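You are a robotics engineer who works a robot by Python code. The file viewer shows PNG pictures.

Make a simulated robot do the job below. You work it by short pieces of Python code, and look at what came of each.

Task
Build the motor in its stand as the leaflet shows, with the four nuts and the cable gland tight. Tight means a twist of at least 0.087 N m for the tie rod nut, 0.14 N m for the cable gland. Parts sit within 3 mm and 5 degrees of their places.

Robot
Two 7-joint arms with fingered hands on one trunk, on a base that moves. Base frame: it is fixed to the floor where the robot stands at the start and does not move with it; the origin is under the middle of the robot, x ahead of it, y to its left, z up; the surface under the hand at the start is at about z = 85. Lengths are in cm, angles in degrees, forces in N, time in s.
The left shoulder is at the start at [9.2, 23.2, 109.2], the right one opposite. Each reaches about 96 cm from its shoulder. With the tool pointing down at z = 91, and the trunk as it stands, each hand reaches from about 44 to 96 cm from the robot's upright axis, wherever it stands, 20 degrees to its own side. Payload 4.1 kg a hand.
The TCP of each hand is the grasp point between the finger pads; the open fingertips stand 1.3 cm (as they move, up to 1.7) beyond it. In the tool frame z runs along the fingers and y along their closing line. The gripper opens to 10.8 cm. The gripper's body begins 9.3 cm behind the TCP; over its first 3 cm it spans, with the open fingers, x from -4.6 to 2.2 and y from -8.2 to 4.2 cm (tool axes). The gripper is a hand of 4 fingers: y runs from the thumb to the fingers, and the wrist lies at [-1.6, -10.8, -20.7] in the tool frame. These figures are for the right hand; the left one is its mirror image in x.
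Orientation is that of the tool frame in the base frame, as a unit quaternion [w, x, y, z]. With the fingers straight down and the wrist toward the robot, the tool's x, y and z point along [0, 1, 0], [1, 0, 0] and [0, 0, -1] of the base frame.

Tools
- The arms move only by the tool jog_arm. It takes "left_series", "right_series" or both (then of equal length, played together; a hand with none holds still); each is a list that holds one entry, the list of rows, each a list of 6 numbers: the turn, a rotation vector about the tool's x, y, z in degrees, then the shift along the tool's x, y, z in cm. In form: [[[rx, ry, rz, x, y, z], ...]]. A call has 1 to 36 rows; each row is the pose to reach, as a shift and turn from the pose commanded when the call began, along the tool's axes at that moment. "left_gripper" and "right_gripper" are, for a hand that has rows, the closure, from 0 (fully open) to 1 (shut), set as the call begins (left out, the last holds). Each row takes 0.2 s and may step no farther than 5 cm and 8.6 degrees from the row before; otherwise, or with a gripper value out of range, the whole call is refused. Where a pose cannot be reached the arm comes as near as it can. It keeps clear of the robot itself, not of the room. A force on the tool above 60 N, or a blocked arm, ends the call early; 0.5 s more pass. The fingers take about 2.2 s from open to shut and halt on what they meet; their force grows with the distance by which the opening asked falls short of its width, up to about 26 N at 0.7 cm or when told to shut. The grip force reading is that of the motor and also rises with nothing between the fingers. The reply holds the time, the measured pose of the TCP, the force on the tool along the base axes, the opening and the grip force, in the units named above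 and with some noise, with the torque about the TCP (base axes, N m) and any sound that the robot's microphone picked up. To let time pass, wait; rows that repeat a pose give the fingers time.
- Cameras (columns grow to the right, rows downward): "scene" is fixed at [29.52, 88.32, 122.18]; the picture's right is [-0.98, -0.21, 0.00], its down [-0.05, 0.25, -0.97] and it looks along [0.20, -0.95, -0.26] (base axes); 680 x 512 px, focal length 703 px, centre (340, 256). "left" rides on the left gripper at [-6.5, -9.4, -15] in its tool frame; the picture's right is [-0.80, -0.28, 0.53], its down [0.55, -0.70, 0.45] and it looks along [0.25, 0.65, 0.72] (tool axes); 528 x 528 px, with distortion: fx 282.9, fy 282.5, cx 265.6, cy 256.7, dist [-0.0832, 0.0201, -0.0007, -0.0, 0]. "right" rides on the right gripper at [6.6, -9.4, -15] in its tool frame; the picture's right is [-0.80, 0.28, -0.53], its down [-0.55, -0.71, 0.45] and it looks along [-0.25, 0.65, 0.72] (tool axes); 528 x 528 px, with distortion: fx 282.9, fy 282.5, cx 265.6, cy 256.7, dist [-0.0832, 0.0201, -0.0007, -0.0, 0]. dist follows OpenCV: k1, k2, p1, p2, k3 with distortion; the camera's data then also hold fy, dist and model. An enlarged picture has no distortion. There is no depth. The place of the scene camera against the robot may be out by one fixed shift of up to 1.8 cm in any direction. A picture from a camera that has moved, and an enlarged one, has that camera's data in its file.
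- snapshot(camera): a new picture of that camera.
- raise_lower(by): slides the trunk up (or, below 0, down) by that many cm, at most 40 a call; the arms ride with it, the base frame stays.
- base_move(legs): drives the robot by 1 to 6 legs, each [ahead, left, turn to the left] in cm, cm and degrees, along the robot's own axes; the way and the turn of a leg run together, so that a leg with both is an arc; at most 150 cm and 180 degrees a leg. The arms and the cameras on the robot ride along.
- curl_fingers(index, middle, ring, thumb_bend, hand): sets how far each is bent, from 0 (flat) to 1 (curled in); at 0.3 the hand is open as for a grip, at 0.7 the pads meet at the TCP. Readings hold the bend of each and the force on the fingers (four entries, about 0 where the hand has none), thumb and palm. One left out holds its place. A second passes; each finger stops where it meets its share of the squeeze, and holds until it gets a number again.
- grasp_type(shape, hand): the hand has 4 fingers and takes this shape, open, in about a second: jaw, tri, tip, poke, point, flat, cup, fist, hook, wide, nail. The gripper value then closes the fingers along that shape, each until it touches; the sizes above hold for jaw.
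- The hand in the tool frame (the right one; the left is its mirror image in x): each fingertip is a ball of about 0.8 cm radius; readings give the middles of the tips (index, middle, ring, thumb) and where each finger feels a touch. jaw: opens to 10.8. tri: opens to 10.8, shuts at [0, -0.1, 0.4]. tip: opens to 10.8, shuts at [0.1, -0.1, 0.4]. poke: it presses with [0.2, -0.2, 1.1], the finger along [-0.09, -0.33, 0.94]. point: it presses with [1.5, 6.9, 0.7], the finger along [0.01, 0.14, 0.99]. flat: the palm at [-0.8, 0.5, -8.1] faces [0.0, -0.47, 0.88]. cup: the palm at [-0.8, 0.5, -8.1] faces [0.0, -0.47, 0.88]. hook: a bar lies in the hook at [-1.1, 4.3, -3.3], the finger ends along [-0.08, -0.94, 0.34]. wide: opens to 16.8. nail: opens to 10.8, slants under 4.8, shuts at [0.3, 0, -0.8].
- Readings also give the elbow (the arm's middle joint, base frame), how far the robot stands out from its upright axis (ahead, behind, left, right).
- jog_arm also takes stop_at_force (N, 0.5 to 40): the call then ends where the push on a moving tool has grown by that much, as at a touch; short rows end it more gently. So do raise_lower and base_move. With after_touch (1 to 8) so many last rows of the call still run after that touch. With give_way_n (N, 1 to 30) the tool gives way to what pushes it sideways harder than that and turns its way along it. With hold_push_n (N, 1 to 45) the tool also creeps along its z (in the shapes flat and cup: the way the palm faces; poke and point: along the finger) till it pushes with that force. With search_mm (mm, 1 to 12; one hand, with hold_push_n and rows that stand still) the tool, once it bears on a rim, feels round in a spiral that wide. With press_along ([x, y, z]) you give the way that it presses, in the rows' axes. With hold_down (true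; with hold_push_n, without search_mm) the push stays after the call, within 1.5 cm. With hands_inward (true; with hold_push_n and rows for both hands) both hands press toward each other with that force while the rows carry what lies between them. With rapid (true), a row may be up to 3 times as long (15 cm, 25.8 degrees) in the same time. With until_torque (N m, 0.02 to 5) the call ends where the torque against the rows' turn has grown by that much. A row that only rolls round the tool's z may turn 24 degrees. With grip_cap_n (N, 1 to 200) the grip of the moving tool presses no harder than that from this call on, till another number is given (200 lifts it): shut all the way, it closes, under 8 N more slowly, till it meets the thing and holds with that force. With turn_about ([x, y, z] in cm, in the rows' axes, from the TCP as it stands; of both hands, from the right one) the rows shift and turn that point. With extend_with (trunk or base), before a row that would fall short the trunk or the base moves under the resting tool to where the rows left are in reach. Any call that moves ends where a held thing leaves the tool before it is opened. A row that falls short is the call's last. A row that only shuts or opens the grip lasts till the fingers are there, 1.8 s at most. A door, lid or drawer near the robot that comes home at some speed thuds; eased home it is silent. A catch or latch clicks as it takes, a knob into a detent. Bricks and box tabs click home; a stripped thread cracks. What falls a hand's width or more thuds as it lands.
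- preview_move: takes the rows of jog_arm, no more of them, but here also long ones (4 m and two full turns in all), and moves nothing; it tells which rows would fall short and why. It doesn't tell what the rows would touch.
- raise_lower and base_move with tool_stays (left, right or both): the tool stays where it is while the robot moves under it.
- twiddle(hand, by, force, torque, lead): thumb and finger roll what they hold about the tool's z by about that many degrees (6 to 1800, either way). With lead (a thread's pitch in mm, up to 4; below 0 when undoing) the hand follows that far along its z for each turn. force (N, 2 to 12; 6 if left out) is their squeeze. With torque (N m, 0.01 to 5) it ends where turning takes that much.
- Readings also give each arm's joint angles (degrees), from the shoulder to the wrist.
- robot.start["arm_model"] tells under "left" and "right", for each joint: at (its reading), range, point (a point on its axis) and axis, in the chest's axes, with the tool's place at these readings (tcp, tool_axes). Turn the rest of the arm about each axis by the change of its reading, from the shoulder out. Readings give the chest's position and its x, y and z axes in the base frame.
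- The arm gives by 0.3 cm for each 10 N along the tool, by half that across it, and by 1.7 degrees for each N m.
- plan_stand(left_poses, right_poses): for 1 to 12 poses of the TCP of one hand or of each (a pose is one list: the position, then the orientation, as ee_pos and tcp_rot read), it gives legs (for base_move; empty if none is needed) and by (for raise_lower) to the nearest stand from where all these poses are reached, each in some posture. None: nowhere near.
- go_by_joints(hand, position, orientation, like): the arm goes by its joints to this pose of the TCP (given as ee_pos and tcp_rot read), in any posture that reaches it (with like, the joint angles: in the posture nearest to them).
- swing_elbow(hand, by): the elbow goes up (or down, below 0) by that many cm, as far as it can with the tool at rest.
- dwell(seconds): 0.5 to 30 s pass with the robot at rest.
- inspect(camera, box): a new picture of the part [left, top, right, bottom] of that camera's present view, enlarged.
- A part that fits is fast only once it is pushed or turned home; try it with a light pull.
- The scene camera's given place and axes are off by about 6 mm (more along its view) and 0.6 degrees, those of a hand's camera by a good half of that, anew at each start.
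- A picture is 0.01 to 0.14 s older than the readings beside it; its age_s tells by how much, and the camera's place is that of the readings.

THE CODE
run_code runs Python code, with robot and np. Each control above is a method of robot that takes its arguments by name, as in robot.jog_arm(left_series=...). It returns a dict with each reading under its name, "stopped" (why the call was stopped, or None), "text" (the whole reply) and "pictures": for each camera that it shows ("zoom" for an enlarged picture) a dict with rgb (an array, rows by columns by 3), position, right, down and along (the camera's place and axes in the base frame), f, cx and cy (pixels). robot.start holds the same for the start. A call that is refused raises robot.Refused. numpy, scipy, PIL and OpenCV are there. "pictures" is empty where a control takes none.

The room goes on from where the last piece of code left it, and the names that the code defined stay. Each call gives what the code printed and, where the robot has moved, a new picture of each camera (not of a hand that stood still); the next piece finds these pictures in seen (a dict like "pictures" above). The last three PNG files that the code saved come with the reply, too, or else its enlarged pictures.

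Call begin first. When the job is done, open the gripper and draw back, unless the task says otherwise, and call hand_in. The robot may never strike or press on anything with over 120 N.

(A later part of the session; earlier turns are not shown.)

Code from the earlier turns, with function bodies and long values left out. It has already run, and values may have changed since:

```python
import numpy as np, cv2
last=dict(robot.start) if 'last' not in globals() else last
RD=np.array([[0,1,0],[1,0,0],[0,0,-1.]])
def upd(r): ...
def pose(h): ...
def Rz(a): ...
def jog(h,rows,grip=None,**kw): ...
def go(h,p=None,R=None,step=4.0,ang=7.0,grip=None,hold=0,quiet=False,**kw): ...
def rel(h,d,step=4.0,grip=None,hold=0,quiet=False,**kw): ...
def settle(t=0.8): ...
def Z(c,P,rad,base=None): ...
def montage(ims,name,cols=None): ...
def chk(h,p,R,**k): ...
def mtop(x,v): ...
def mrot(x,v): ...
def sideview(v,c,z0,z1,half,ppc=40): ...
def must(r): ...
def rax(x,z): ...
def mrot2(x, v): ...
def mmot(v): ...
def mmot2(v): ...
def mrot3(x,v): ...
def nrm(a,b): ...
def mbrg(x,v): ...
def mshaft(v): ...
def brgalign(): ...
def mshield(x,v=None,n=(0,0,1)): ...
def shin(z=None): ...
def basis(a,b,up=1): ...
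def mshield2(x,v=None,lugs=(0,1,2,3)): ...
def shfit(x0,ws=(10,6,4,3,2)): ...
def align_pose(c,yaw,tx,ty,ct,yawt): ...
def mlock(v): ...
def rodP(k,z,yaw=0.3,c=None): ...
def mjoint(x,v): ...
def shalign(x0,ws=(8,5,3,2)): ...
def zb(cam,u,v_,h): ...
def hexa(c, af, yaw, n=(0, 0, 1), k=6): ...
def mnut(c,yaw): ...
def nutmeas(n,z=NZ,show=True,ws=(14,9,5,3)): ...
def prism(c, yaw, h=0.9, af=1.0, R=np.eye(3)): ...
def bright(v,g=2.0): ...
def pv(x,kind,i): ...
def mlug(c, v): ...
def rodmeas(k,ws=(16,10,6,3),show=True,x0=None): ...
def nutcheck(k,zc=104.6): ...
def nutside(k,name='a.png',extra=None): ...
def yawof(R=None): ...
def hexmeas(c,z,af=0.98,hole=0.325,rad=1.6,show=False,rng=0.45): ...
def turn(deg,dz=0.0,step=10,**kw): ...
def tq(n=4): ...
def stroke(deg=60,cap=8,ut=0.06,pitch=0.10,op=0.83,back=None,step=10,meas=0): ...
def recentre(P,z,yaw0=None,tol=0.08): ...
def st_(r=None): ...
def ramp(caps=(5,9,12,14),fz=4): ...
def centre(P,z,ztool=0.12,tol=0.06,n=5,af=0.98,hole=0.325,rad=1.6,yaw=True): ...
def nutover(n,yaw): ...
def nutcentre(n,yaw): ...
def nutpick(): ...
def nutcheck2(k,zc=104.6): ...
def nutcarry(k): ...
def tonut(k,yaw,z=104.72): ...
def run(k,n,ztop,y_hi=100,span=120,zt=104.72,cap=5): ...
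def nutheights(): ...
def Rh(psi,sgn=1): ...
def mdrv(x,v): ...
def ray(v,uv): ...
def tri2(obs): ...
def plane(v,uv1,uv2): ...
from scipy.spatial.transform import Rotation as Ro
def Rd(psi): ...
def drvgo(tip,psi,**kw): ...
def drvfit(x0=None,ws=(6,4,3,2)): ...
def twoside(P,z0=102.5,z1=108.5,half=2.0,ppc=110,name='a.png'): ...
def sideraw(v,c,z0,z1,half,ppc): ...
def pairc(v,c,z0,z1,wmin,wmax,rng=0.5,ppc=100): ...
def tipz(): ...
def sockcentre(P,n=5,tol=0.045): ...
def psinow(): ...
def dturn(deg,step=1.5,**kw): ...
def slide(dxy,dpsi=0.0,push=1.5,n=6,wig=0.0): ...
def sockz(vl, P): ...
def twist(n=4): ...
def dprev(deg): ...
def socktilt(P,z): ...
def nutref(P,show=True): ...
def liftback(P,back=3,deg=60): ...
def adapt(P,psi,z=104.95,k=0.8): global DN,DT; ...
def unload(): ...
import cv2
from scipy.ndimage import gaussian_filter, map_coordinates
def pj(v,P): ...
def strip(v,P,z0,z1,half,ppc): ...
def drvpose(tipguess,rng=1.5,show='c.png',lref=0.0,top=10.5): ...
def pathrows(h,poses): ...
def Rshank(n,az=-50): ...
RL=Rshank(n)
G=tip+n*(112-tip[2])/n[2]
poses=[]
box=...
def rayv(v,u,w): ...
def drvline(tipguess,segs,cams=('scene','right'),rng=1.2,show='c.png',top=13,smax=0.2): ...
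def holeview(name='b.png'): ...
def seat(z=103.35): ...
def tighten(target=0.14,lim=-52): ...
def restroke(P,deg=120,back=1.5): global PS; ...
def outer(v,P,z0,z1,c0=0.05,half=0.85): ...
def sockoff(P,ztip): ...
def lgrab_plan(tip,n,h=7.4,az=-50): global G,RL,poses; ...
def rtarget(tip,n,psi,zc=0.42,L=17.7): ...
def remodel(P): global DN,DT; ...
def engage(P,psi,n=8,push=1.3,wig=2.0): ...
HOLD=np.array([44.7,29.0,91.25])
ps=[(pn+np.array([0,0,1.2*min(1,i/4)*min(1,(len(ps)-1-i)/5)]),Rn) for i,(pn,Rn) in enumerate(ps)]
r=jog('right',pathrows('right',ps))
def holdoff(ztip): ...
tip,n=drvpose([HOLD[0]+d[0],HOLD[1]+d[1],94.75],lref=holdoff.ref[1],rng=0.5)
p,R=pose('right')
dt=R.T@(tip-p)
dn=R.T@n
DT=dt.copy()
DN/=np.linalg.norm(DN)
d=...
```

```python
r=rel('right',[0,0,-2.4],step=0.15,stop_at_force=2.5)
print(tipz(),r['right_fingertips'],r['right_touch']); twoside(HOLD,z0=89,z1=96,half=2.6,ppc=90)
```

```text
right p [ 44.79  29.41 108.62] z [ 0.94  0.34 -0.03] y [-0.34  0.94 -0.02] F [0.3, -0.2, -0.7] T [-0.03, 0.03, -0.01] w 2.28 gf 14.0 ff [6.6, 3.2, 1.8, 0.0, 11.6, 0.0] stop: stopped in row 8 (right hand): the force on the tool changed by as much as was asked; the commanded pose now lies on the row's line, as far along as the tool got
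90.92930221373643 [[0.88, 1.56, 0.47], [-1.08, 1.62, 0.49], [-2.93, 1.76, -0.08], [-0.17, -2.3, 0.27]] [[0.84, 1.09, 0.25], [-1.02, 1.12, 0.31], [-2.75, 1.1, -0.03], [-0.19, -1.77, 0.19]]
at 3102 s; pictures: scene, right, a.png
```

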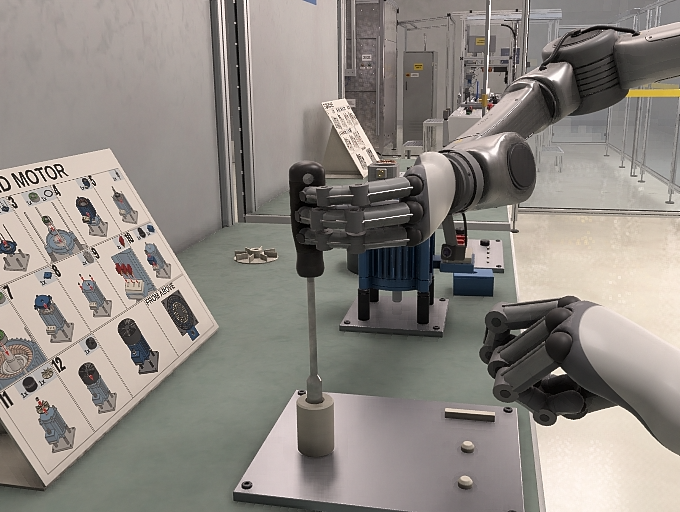

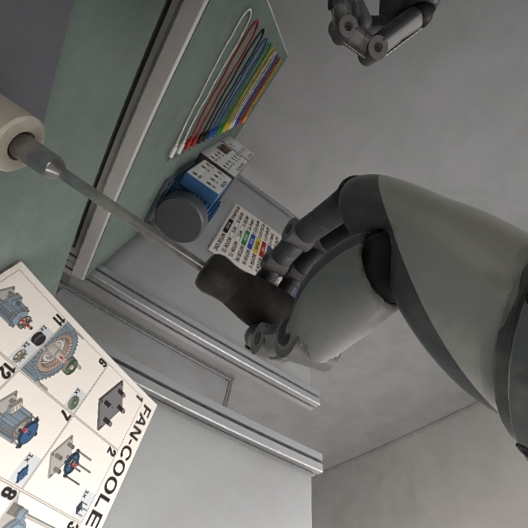

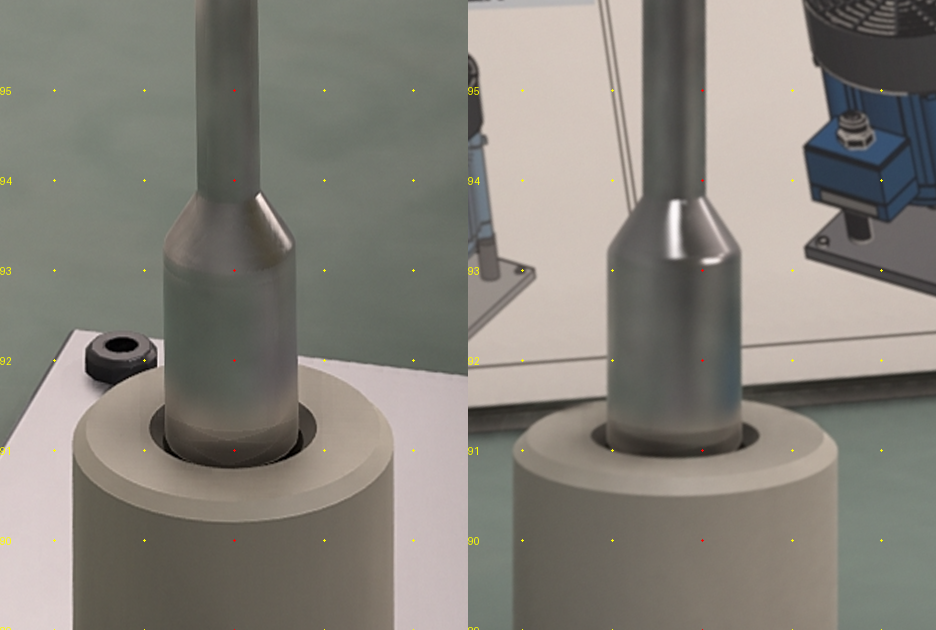

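```python
r=rel('right',[0,0,-2.4],step=0.15,stop_at_force=3)
print(tipz(),r['right_fingertips'],r['right_touch']); twoside(HOLD,z0=89,z1=96,half=2.6,ppc=90)
```

```text
right p [ 44.68  29.33 108.63] z [ 0.94  0.34 -0.03] y [-0.34  0.94 -0.02] F [-0.1, -0.2, 1.8] T [0.03, 0.0, 0.0] w 2.32 gf 14.5 ff [6.7, 3.5, 2.1, 0.0, 12.2, 0.0] stop: stopped in row 3 (right hand): the force on the tool changed by as much as was asked; the commanded pose now lies on the row's line, as far along as the tool got
90.93854142781862 [[0.88, 1.56, 0.47], [-0.87, 1.7, 0.52], [-2.65, 1.69, -0.02], [-0.13, -2.33, 0.28]] [[0.8, 1.1, 0.3], [-0.88, 1.07, 0.3], [-2.69, 1.14, 0.0], [-0.26, -1.93, 0.1]]
at 3103 s; pictures: scene, a.png
```

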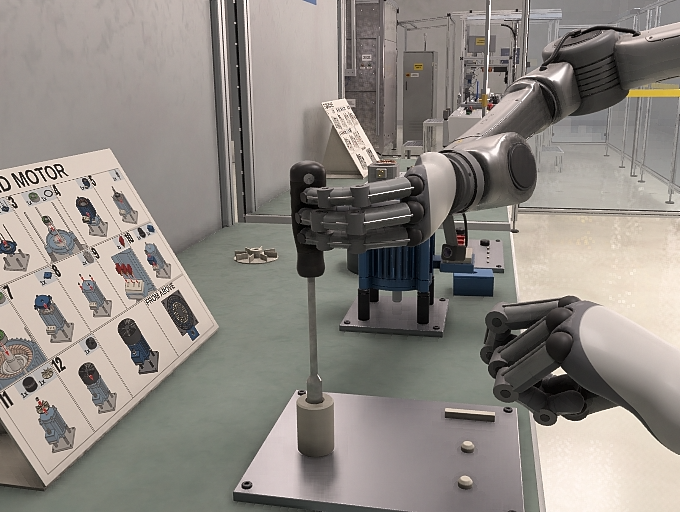

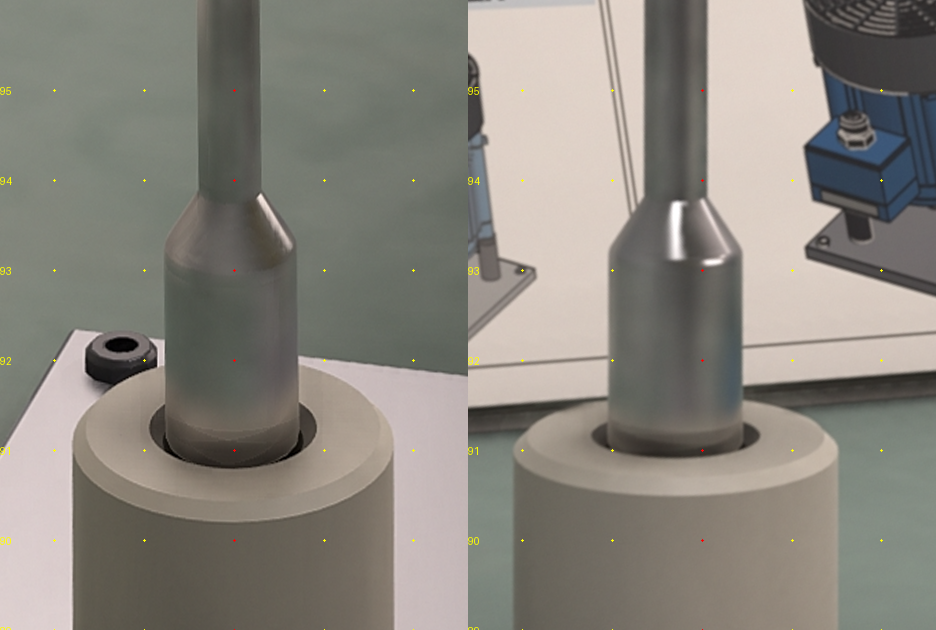

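```python
R=pose('right')[1]; ax=R.T@np.array([0,0,-1.]); rows=[]
for i in range(14):
    a_=2*np.pi*(i+1)/7; k=0.08*np.sin(np.pi*(i+1)/14)
    rows.append(list(ax*8*np.sin(2*np.pi*(i+1)/14))+list(R.T@np.array([k*np.cos(a_),k*np.sin(a_),0])))
r=jog('right',rows,turn_about=[float(a) for a in DT],hold_push_n=2.0,press_along=[float(a) for a in ax])
print(tipz(),r['right_wrist_force'],r['right_fingertips'],r['right_touch']); twoside(HOLD,z0=89,z1=96,half=2.6,ppc=90)
```

```text
90.69922039468976 [-0.2, 0.3, 3.7] [[0.79, 1.48, 0.39], [-1.03, 1.73, 0.37], [-2.73, 1.76, -0.08], [-0.1, -2.36, 0.3]] [[0.79, 1.05, 0.31], [-0.93, 1.2, 0.38], [-2.79, 1.1, -0.1], [-0.11, -1.81, 0.21]]
at 3107 s; pictures: scene, a.png
```

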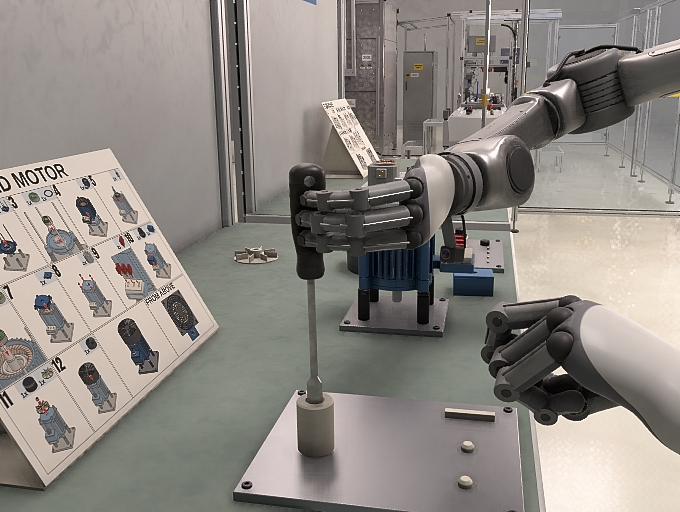

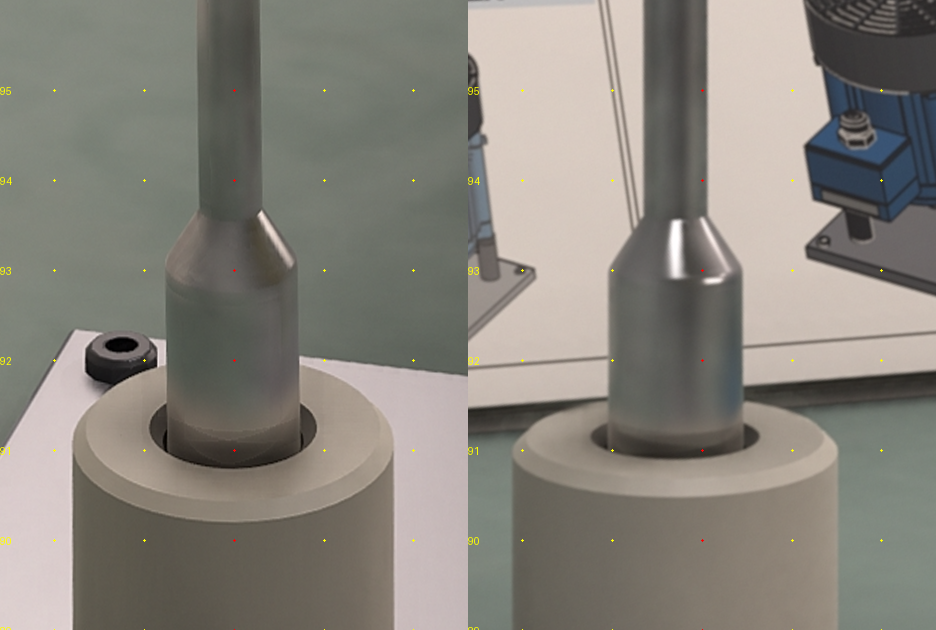

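```python
rel('right',[0,0,0.08],step=0.1,quiet=True)
d=holdoff(90.9)
tip,n=drvpose([HOLD[0],HOLD[1],90.85],lref=holdoff.ref[1],rng=0.5); print(tip,n*100)
def lgrab_plan(tip,n,h=7.4,az=-50,zc=0.0):
    global poses,RL,G
    RL=Rshank(n,az); G=tip+n*h-RL[:,2]*zc+RL[:,1]*0.3
    pl,Rl=pose('left'); rv=Ro.from_matrix(Rl.T@RL).as_rotvec(); ang=np.degrees(np.linalg.norm(rv)); N=int(np.ceil(ang/8.2)); pre=G-RL[:,2]*3.5; poses=[]
    for i in range(1,N+1):
        f=i/N; pn=pl+(pre-pl)*np.array([f**1.3,f**1.5,f])+np.array([0,0,2*np.sin(np.pi*f)]); poses.append((pn,Rl@Ro.from_rotvec(rv*f).as_matrix()))
    for pn,Rn in poses[::2]+[(G,RL)]:
        W=pn+box@Rn.T; print(pn,'minz %.1f'%W[:,2].min(),'cam',W[-1])
    print(robot.preview_move(left_series=[pathrows('left',poses+[(G,RL)])])['text'][:100]); chk('left',G,RL)
lgrab_plan(tip,n)
```

```text
holder -0.02 (3.53) socket -0.02 (1.46)
  holder -0.27 (3.61) socket -0.28 (1.43)
socket-holder [0.01 0.  ] tipz 90.90
scene [ 3.4  -0.01 -0.01]
left [ 7.5  -0.28  0.  ]
[44.74 29.   90.85] [ 1.12 -0.35 99.99]
[29.3  41.27 99.53] minz 94.0 cam [ 10.73  40.05 102.57]
[ 31.56  39.98 100.39] minz 95.5 cam [ 13.26  39.79 104.93]
[ 34.36  38.14 100.63] minz 96.3 cam [ 16.43  39.31 106.34]
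[ 37.53  35.88 100.11] minz 95.3 cam [ 20.04  38.67 106.58]
[40.98 33.27 98.97] minz 94.0 cam [ 23.97  37.81 105.72]
[45.05 29.17 98.25] minz 93.2 cam [ 28.29  34.6  104.96]
every row is in reach
left fingertips at the last pose, as now bent (base frame): [[44.3, 31.2, 99.0
chk [45.05 29.17 98.25] q [ 12.  -3. -15.  89. -27. -13. 117.] e0.00 m20 minz 93.1 elbow [-9. 43. 91.]
at 3107 s; pictures: scene, a.png, c.png
```

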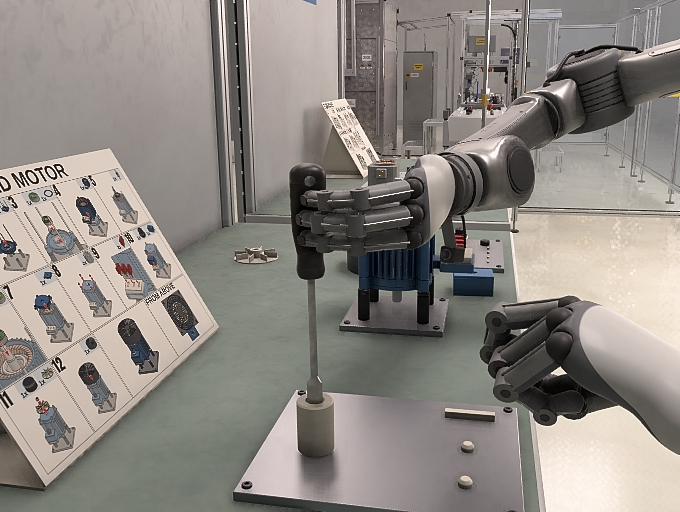

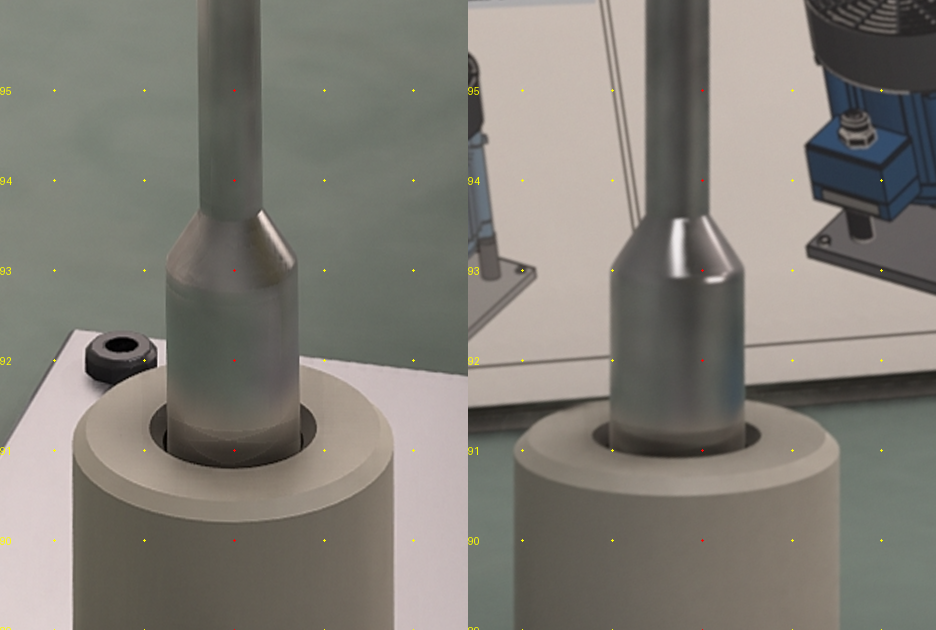

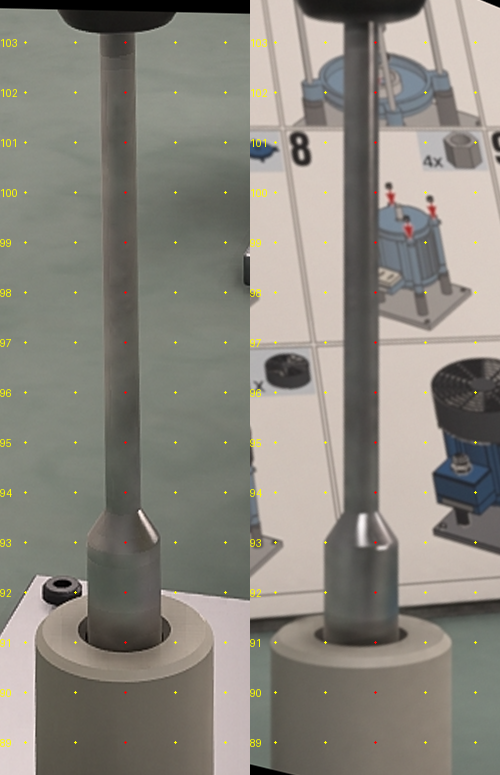

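```python
lgrab_plan(tip,n,h=8.2,zc=0.05)
rows=pathrows('left',poses+[(G,RL)])
r=upd(robot.grasp_type(shape='jaw',hand='left'))
r=jog('left',rows,grip=0.66)
for k in ['clock','stopped','left_elbow','left_finger forces','left_wrist_force','right_wrist_force','right_finger forces','right_touch']: print(k,r.get(k))
def shank_in_left(tip,n,h0,h1):
    pl,Rl=pose('left'); planes=[]; ims=[]
    for cam in ('scene','left','right'):
        c=tip+n*(h0+h1)/2; v=Z(cam,c,4.5); im,s,zz,e=strip(v,c,tip[2]+h0,tip[2]+h1,1.5,100)
        g=np.linalg.norm(gaussian_filter(im.mean(0),(2,0),order=(1,0)),axis=1); sc=np.sqrt(g[:-68])+np.sqrt(g[68:]); j=np.argmax(sc*(abs(s[:-68]+0.34)<0.7)); off=s[j]+0.34
        o=im.astype(np.uint8)[::-1].copy(); o[:,j]=o[:,j+68]=(255,255,0); ims.append(cv2.resize(o,None,fx=1,fy=2))
        if cam=='left': vl=v
        planes.append((e,e@c+off)); print(cam,round(off,2))
    montage(ims,'c.png'); A=np.array([q[0][:2] for q in planes]); b=np.array([q[1] for q in planes]); xy=np.linalg.lstsq(A,b,rcond=None)[0]; print('res',A@xy-b)
    q=np.r_[xy,c[2]]; a=Rl.T@(q-pl); bb=Rl.T@n; return a-bb*a[0]/bb[0]
print(shank_in_left(tip,n,10.8,12.0))
```

```text
[29.3  41.27 99.61] minz 94.1 cam [ 10.73  40.05 102.65]
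[ 31.56  39.99 100.63] minz 95.7 cam [ 13.26  39.79 105.17]
[ 34.35  38.15 101.03] minz 96.7 cam [ 16.42  39.33 106.74]
[ 37.52  35.9  100.67] minz 95.8 cam [ 20.02  38.69 107.14]
[40.96 33.3  99.69] minz 94.7 cam [ 23.95  37.84 106.44]
[45.03 29.21 99.05] minz 94.0 cam [ 28.26  34.63 105.76]
every row is in reach
left fingertips at the last pose, as now bent (base frame): [[44.3, 31.3, 99.8
chk [45.03 29.21 99.05] q [ 12.  -2. -16.  90. -27. -15. 117.] e0.00 m21 minz 93.9 elbow [-9. 44. 91.]
clock 3111.3
stopped None
left_elbow [-7.58, 48.4, 91.43]
left_finger forces [0.1, 0.0, 0.0, 0.1, 0.0, 0.0]
left_wrist_force [-0.2, 0.3, -0.2]
right_wrist_force [-1.7, 0.6, 1.2]
right_finger forces [7.0, 3.5, 1.0, 0.1, 11.7, 0.0]
right_touch [[0.77, 1.05, 0.31], [-0.93, 1.05, 0.33], [-2.72, 1.25, -0.14], [-0.17, -1.82, 0.07]]
scene 0.04
left -0.34
right -0.69
res [ 0.11 -0.1   0.1 ]
[ 0.   -0.17 -0.75]
at 3111 s; pictures: scene, left, c.png
```

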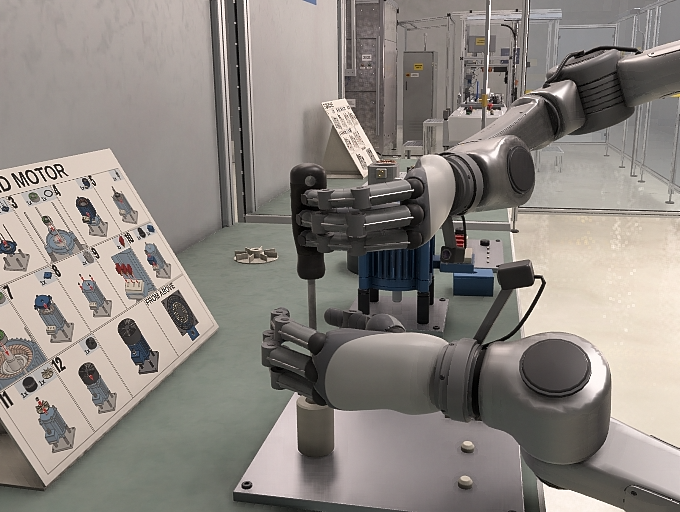

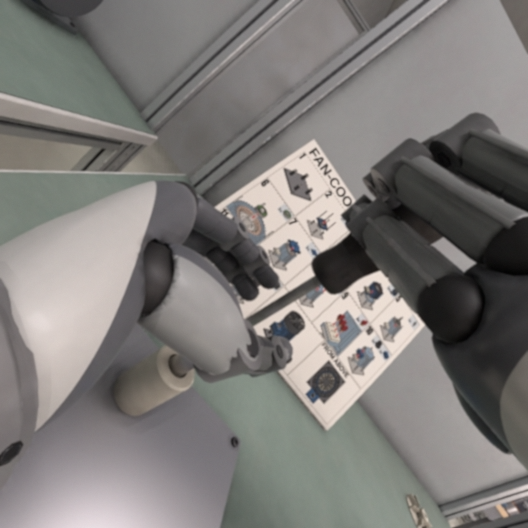

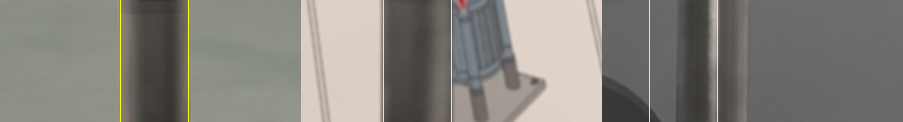

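```python
pl,Rl=pose('left')
def lshow(name='b.png'):
    pl,Rl=pose('left'); ims=[]
    for cam in ('right','left'):
        v=Z(cam,pl+[0,0,0.3],4.5); im=v['rgb'].copy(); 
        for t_ in last['left_fingertips']:
            u=pj(v,pl+Rl@np.array(t_)); cv2.circle(im,(int(u[0]),int(u[1])),3,(255,0,0),-1)
        for zz_,col in ((0,(0,255,0)),(0.5,(255,255,0)),(-0.5,(0,255,255))):
            for x_ in np.arange(-4,4.1,0.5):
                u=pj(v,pl+Rl@np.array([x_,-0.35,zz_])); cv2.circle(im,(int(u[0]),int(u[1])),1,col,-1)
        ims.append(cv2.resize(im,None,fx=1.4,fy=1.4))
    montage(ims,name,2)
lshow(); print(pl,Rl.T@(np.array(Z('right',pl,4)['position'])-pl))
```

```text
[45.14 29.08 99.26] [ -3.   -17.99   3.67]
at 3111 s; pictures: b.png
```

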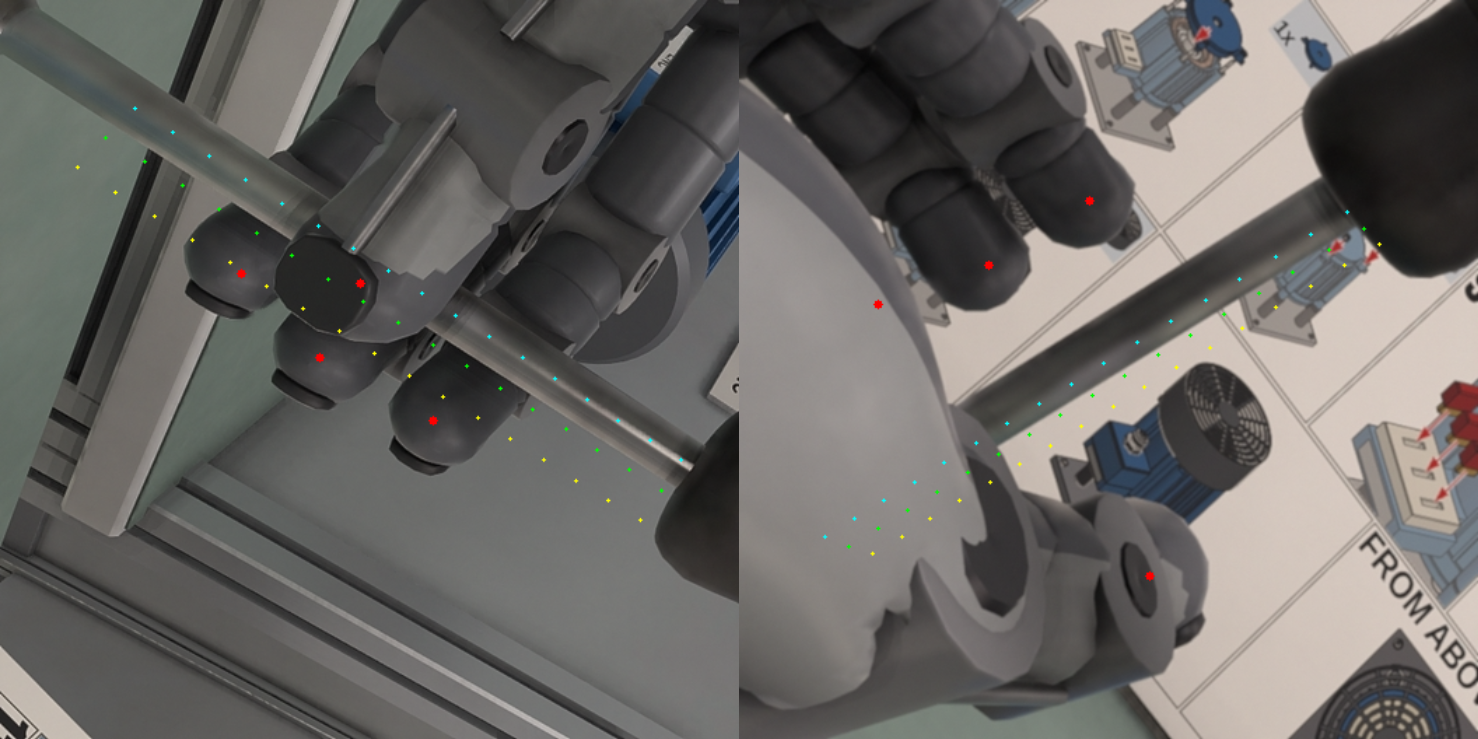

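```python
r=jog('left',[[0,0,0,0,0.15,-0.55]]*2,grip=0.8); lshow('c.png')
r=jog('left',[[0]*6]*8,grip=1.0,grip_cap_n=10)
for k in ['clock','left_gripper_width','left_finger forces','left_fingertips','left_touch','left_wrist_force','right_wrist_force','right_finger forces','right_touch']: print(k,r.get(k))
lshow()
```

```text
clock 3115.3
left_gripper_width 0.43
left_finger forces [4.9, 3.1, 2.2, 0.0, 8.3, 0.0]
left_fingertips [[-0.76, 0.5, 0.37], [1.01, 0.5, 0.44], [2.65, 0.5, 0.07], [0.0, -1.46, 0.15]]
left_touch [[-0.78, -0.11, 0.26], [1.02, -0.11, 0.25], [2.75, -0.11, 0.12], [-0.02, -0.77, 0.14]]
left_wrist_force [1.5, 1.5, 0.1]
right_wrist_force [-0.4, 0.3, 1.3]
right_finger forces [6.9, 3.3, 1.0, 0.0, 11.5, 0.0]
right_touch [[0.87, 1.12, 0.28], [-0.91, 1.14, 0.32], [-2.71, 1.21, -0.06], [-0.22, -1.75, 0.19]]
at 3115 s; pictures: scene, left, c.png, b.png
```

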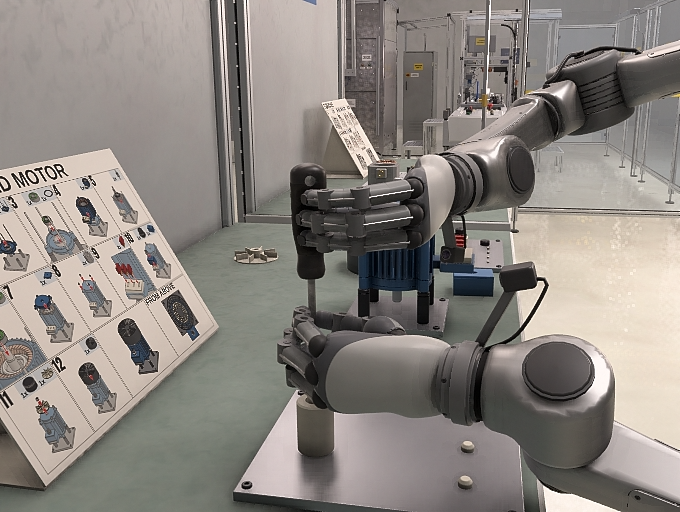

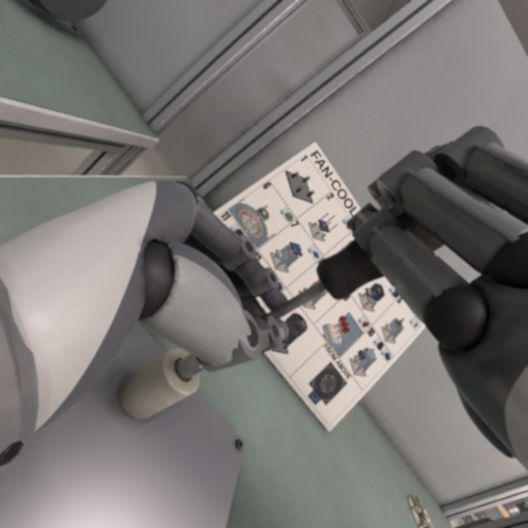

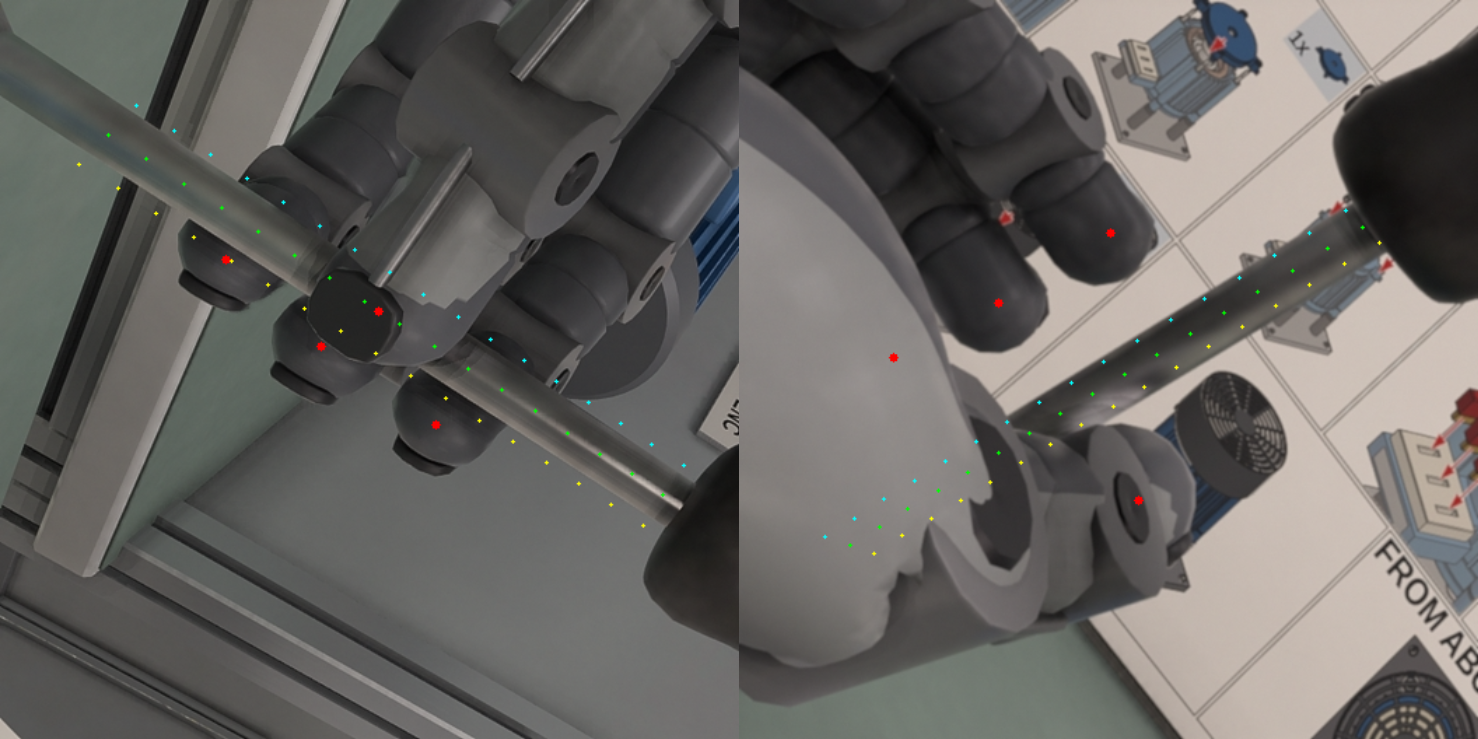

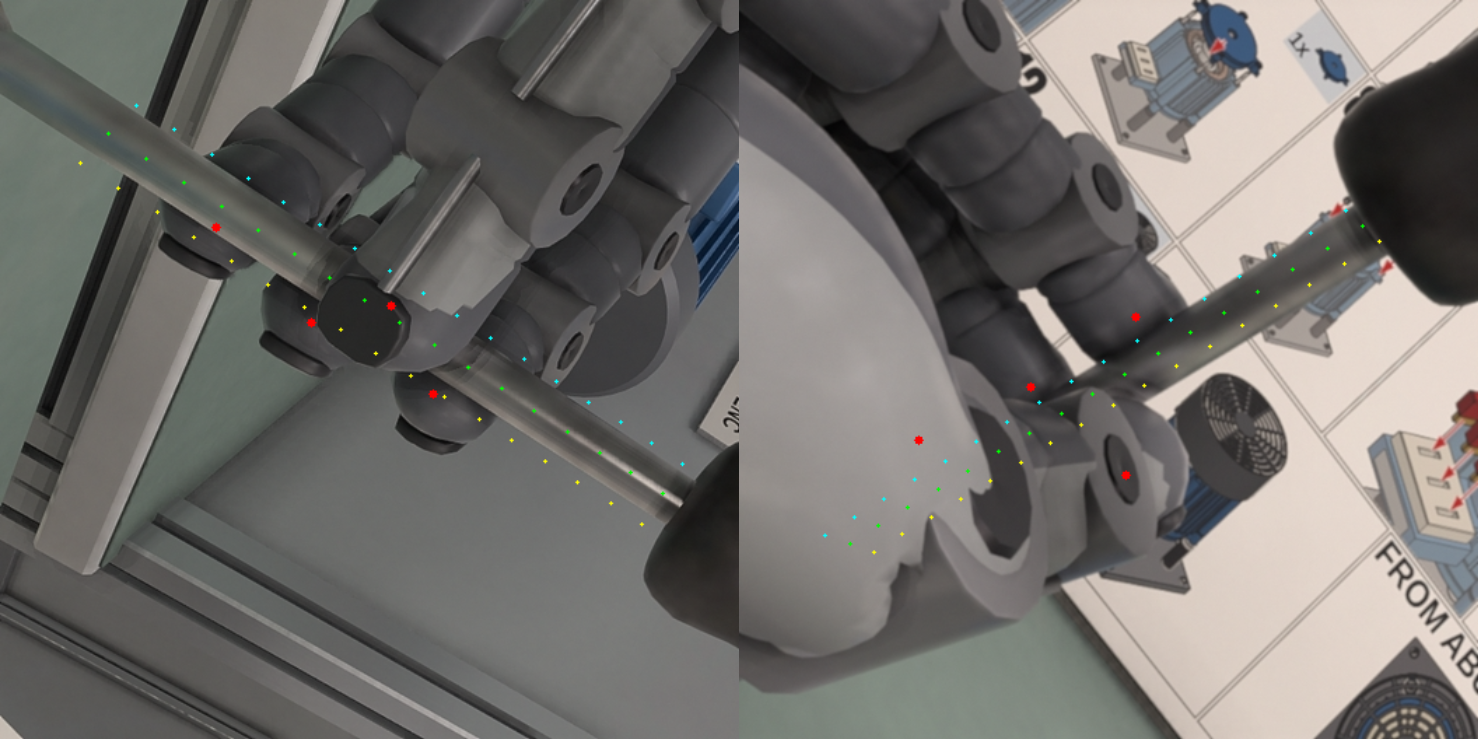

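```python
p,R=pose('right'); RT=Rz(70)@RD; HT=np.array([44.9,29.1,114.1]); chk('right',HT+[0,0,4.5],RT); chk('right',HT+[0,0,-4.5],RT)
rv=Ro.from_matrix(R.T@RT).as_rotvec(); N=int(np.ceil(np.degrees(np.linalg.norm(rv))/8.2))
ps=[(p,R)]*4+[(p+np.array([0,0,z]),R) for z in (2,5.5,9)]+[(p+np.array([0,0,9])+(HT+[0,0,4.5]-p-[0,0,9])*(i+1)/N,R@Ro.from_rotvec(rv*(i+1)/N).as_matrix()) for i in range(N)]
rows=pathrows('right',ps); t=robot.preview_move(right_series=[rows])['text']; print(t[:100])
if t.startswith('every row'):
    r=jog('right',rows,grip=0.42); print(r['stopped'],r['left_touch'],r['left_finger forces'])
    r=upd(robot.grasp_type(shape='tri',hand='right'))
    for k in ['clock','right_ee_pos','right_fingertips','left_finger forces','left_touch','left_wrist_force']: print(k,r.get(k))
    c=HT+[0,0,-1.5]; montage([Z(cam,c,6)['rgb'] for cam in ('scene','left','right')],'b.png',3)
```

```text
chk [ 44.9  29.1 118.6] q [ 105.   33. -104.   58.  -35.   48.  138.] e0.00 m34 minz 117.4 elbow [ 19.  -5. 142.]
chk [ 44.9  29.1 109.6] q [  98.   32. -105.   60.  -38.   41.  136.] e0.00 m36 minz 108.4 elbow [ 20.  -5. 137.]
every row is in reach
right fingertips at the last pose, as now bent (base frame): [[44.7, 31.0, 118
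None [[-0.81, -0.07, 0.19], [0.99, -0.09, 0.25], [2.73, -0.05, 0.14], [-0.03, -0.85, 0.19]] [3.9, 3.4, 1.2, 0.1, 8.1, 0.0]
clock 3121.7
right_ee_pos [44.95, 29.24, 118.64]
right_fingertips [[1.06, 6.04, 0.48], [-0.87, 6.13, 0.44], [-2.71, -0.74, -5.52], [-0.74, -6.05, 0.24]]
left_finger forces [3.7, 3.2, 1.9, 0.1, 8.2, 0.0]
left_touch [[-0.81, -0.15, 0.19], [1.0, -0.05, 0.23], [2.68, -0.12, 0.18], [0.02, -0.91, 0.19]]
left_wrist_force [0.3, 0.4, 0.4]
at 3122 s; pictures: scene, right, b.png
```

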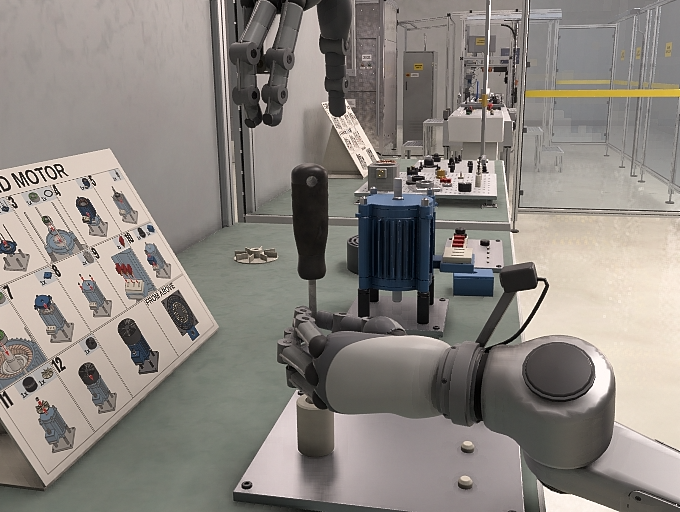

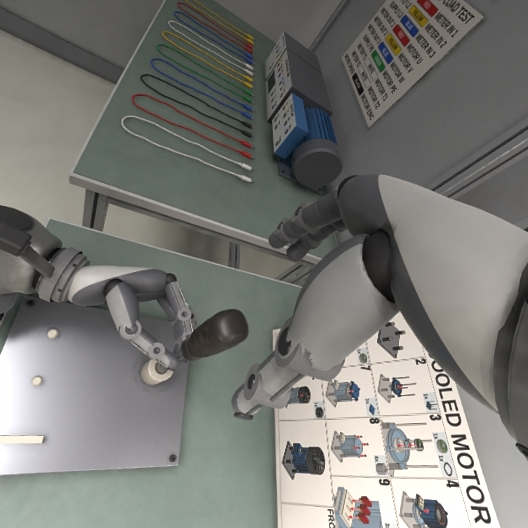

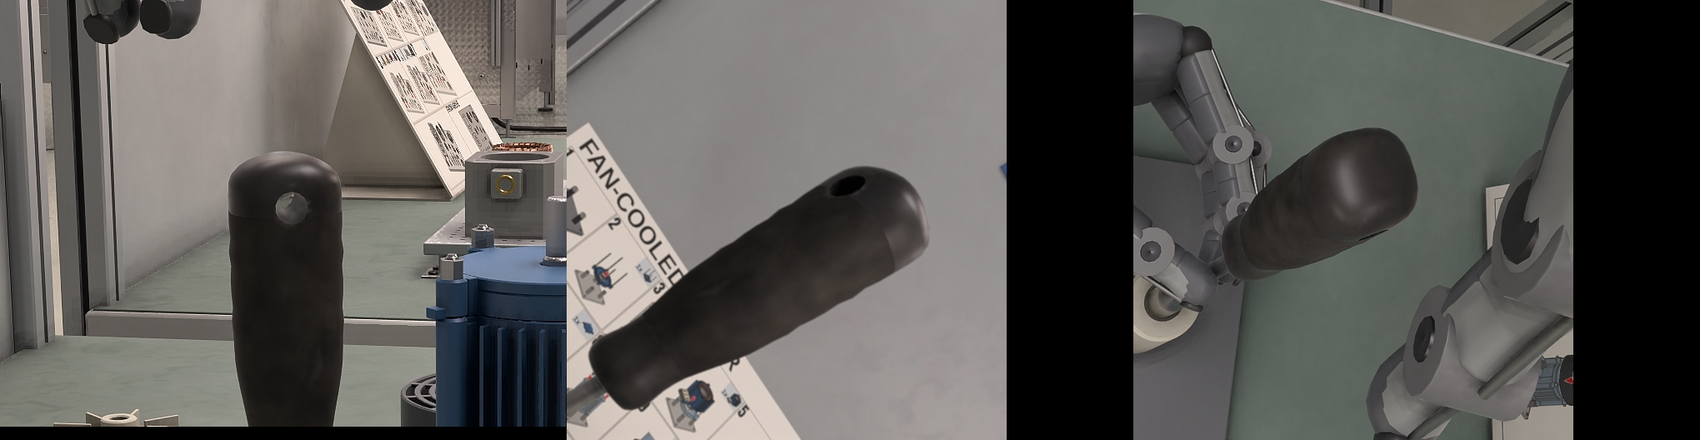

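```python
def handle_xy(c,z0,z1,cams=('scene','left','right'),w=(3.0,3.3)):
    A=[];b=[];ims=[]
    for cam in cams:
        v=Z(cam,[c[0],c[1],(z0+z1)/2],5); off,wd,e=pairc(v,c,z0,z1,w[0],w[1],rng=0.8); A.append(e[:2]); b.append(e[:2]@np.array(c[:2])+off); print(cam,round(off,2),round(wd,2)); ims.append(sideview(v,c,z0-3,z1+3,3,50))
    montage(ims,'c.png',3); A=np.array(A); b=np.array(b); xy=np.linalg.lstsq(A,b,rcond=None)[0]; print('xy',xy,'res',A@xy-b); return xy
xy=handle_xy(HT,110.3,111.8)
go('right',np.r_[xy,110.7]+RT@np.array([0,0.15,0]),RT,step=2.5,grip=0.5,quiet=True); settle(0.5)
p,R=pose('right'); print(p,last['right_fingertips'],last['right_finger forces'],last['left_touch'])
xy=handle_xy(HT,107.3,108.8,w=(2.9,3.3)); print(R.T@(np.r_[xy,p[2]]-p))
montage([Z(cam,p,6)['rgb'] for cam in ('scene','left','right')],'b.png',3)
```

```text
scene 0.12 3.2
left -0.25 3.07
right -0.48 3.2
xy [44.65 29.48] res [ 0.03 -0.03  0.03]
[ 44.82  29.47 110.71] [[0.99, 3.42, 0.34], [-0.87, 3.44, 0.43], [-2.62, -0.83, -5.88], [-0.32, -3.39, 0.34]] [0.0, 0.0, 0.0, 0.1, 0.1, 0.0] [[-0.73, -0.06, 0.19], [0.91, -0.21, 0.21], [2.78, -0.02, 0.22], [0.03, -0.85, 0.14]]
scene 0.08 3.1
left -0.12 3.29
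right -0.31 3.09
xy [44.73 29.32] res [ 0.03 -0.03  0.03]
[ 0.03 -0.17 -0.  ]
at 3124 s; pictures: scene, right, c.png, b.png
```

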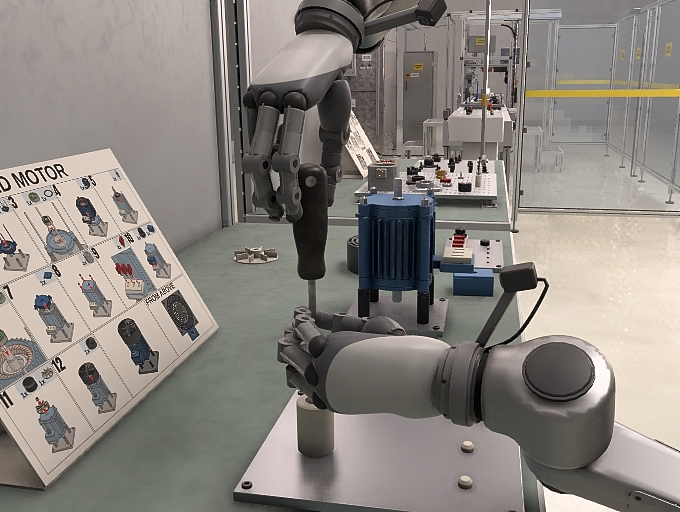

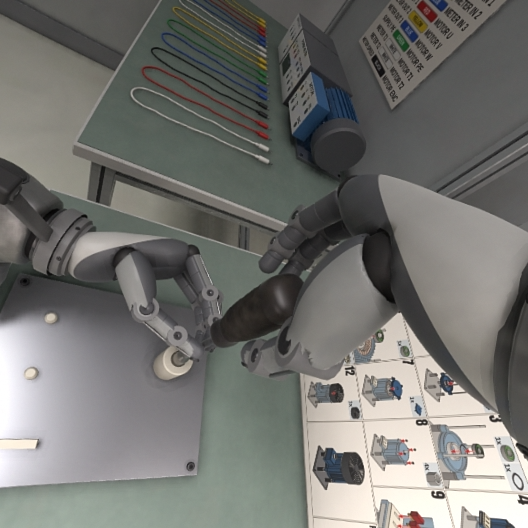

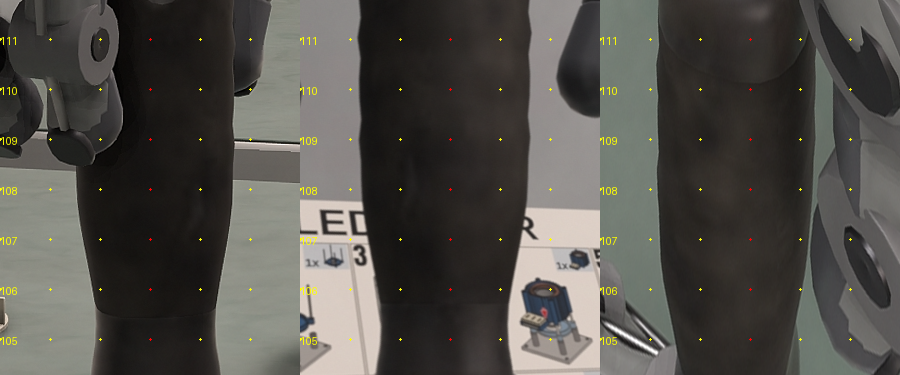

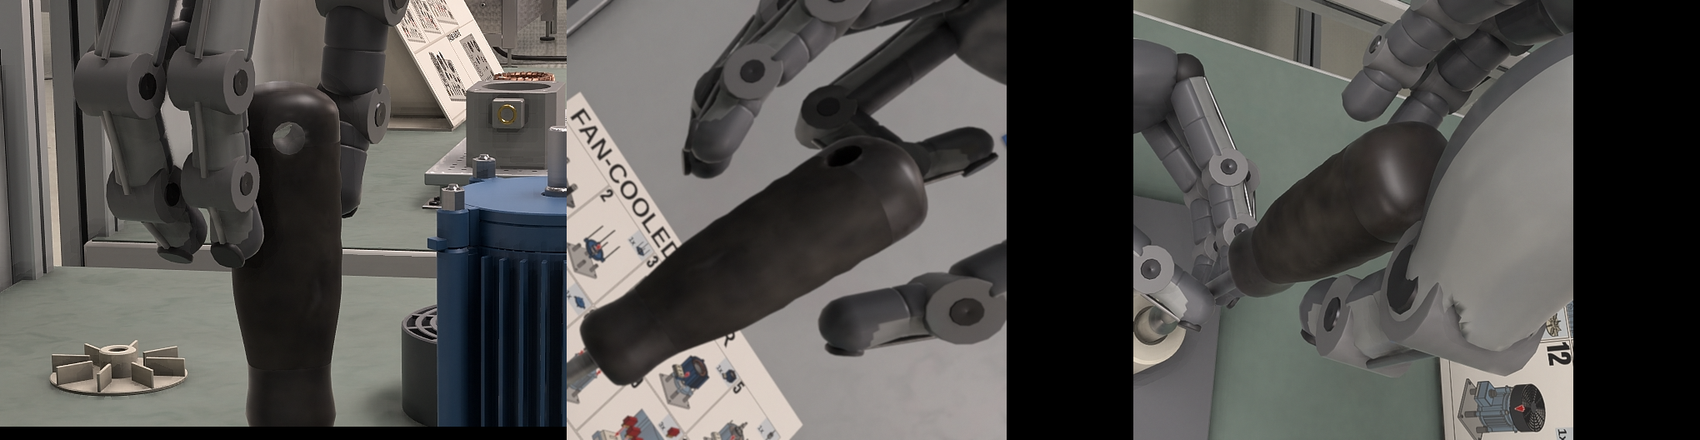

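```python
r=jog('right',[[0]*6]*10,grip=1.0,grip_cap_n=16)
for k in ['clock','right_wrist_force','right_torque','right_gripper_width','right_finger forces','right_fingertips','right_touch','left_finger forces','left_touch','left_wrist_force']: print(k,r.get(k))
p,R=pose('right'); montage([Z(cam,p,6)['rgb'] for cam in ('scene','left','right')],'b.png',3)
```

```text
clock 3127.0
right_wrist_force [1.0, -0.6, 0.9]
right_torque [0.03, 0.0, 0.02]
right_gripper_width 2.4
right_finger forces [5.6, 4.5, 0.0, 0.0, 8.2, 0.1]
right_fingertips [[0.97, 1.59, 0.41], [-1.02, 1.61, 0.42], [-2.78, -0.37, -7.12], [-0.12, -2.58, 0.26]]
right_touch [[0.7, 1.03, 0.4], [-0.7, 1.11, 0.43], None, [0.07, -1.99, 0.28]]
left_finger forces [3.1, 3.6, 2.2, 0.1, 9.0, 0.0]
left_touch [[-0.84, -0.07, 0.21], [0.92, -0.03, 0.25], [2.68, -0.15, 0.2], [0.0, -0.79, 0.15]]
left_wrist_force [-0.2, 0.5, 0.5]
at 3127 s; pictures: scene, right, b.png
```

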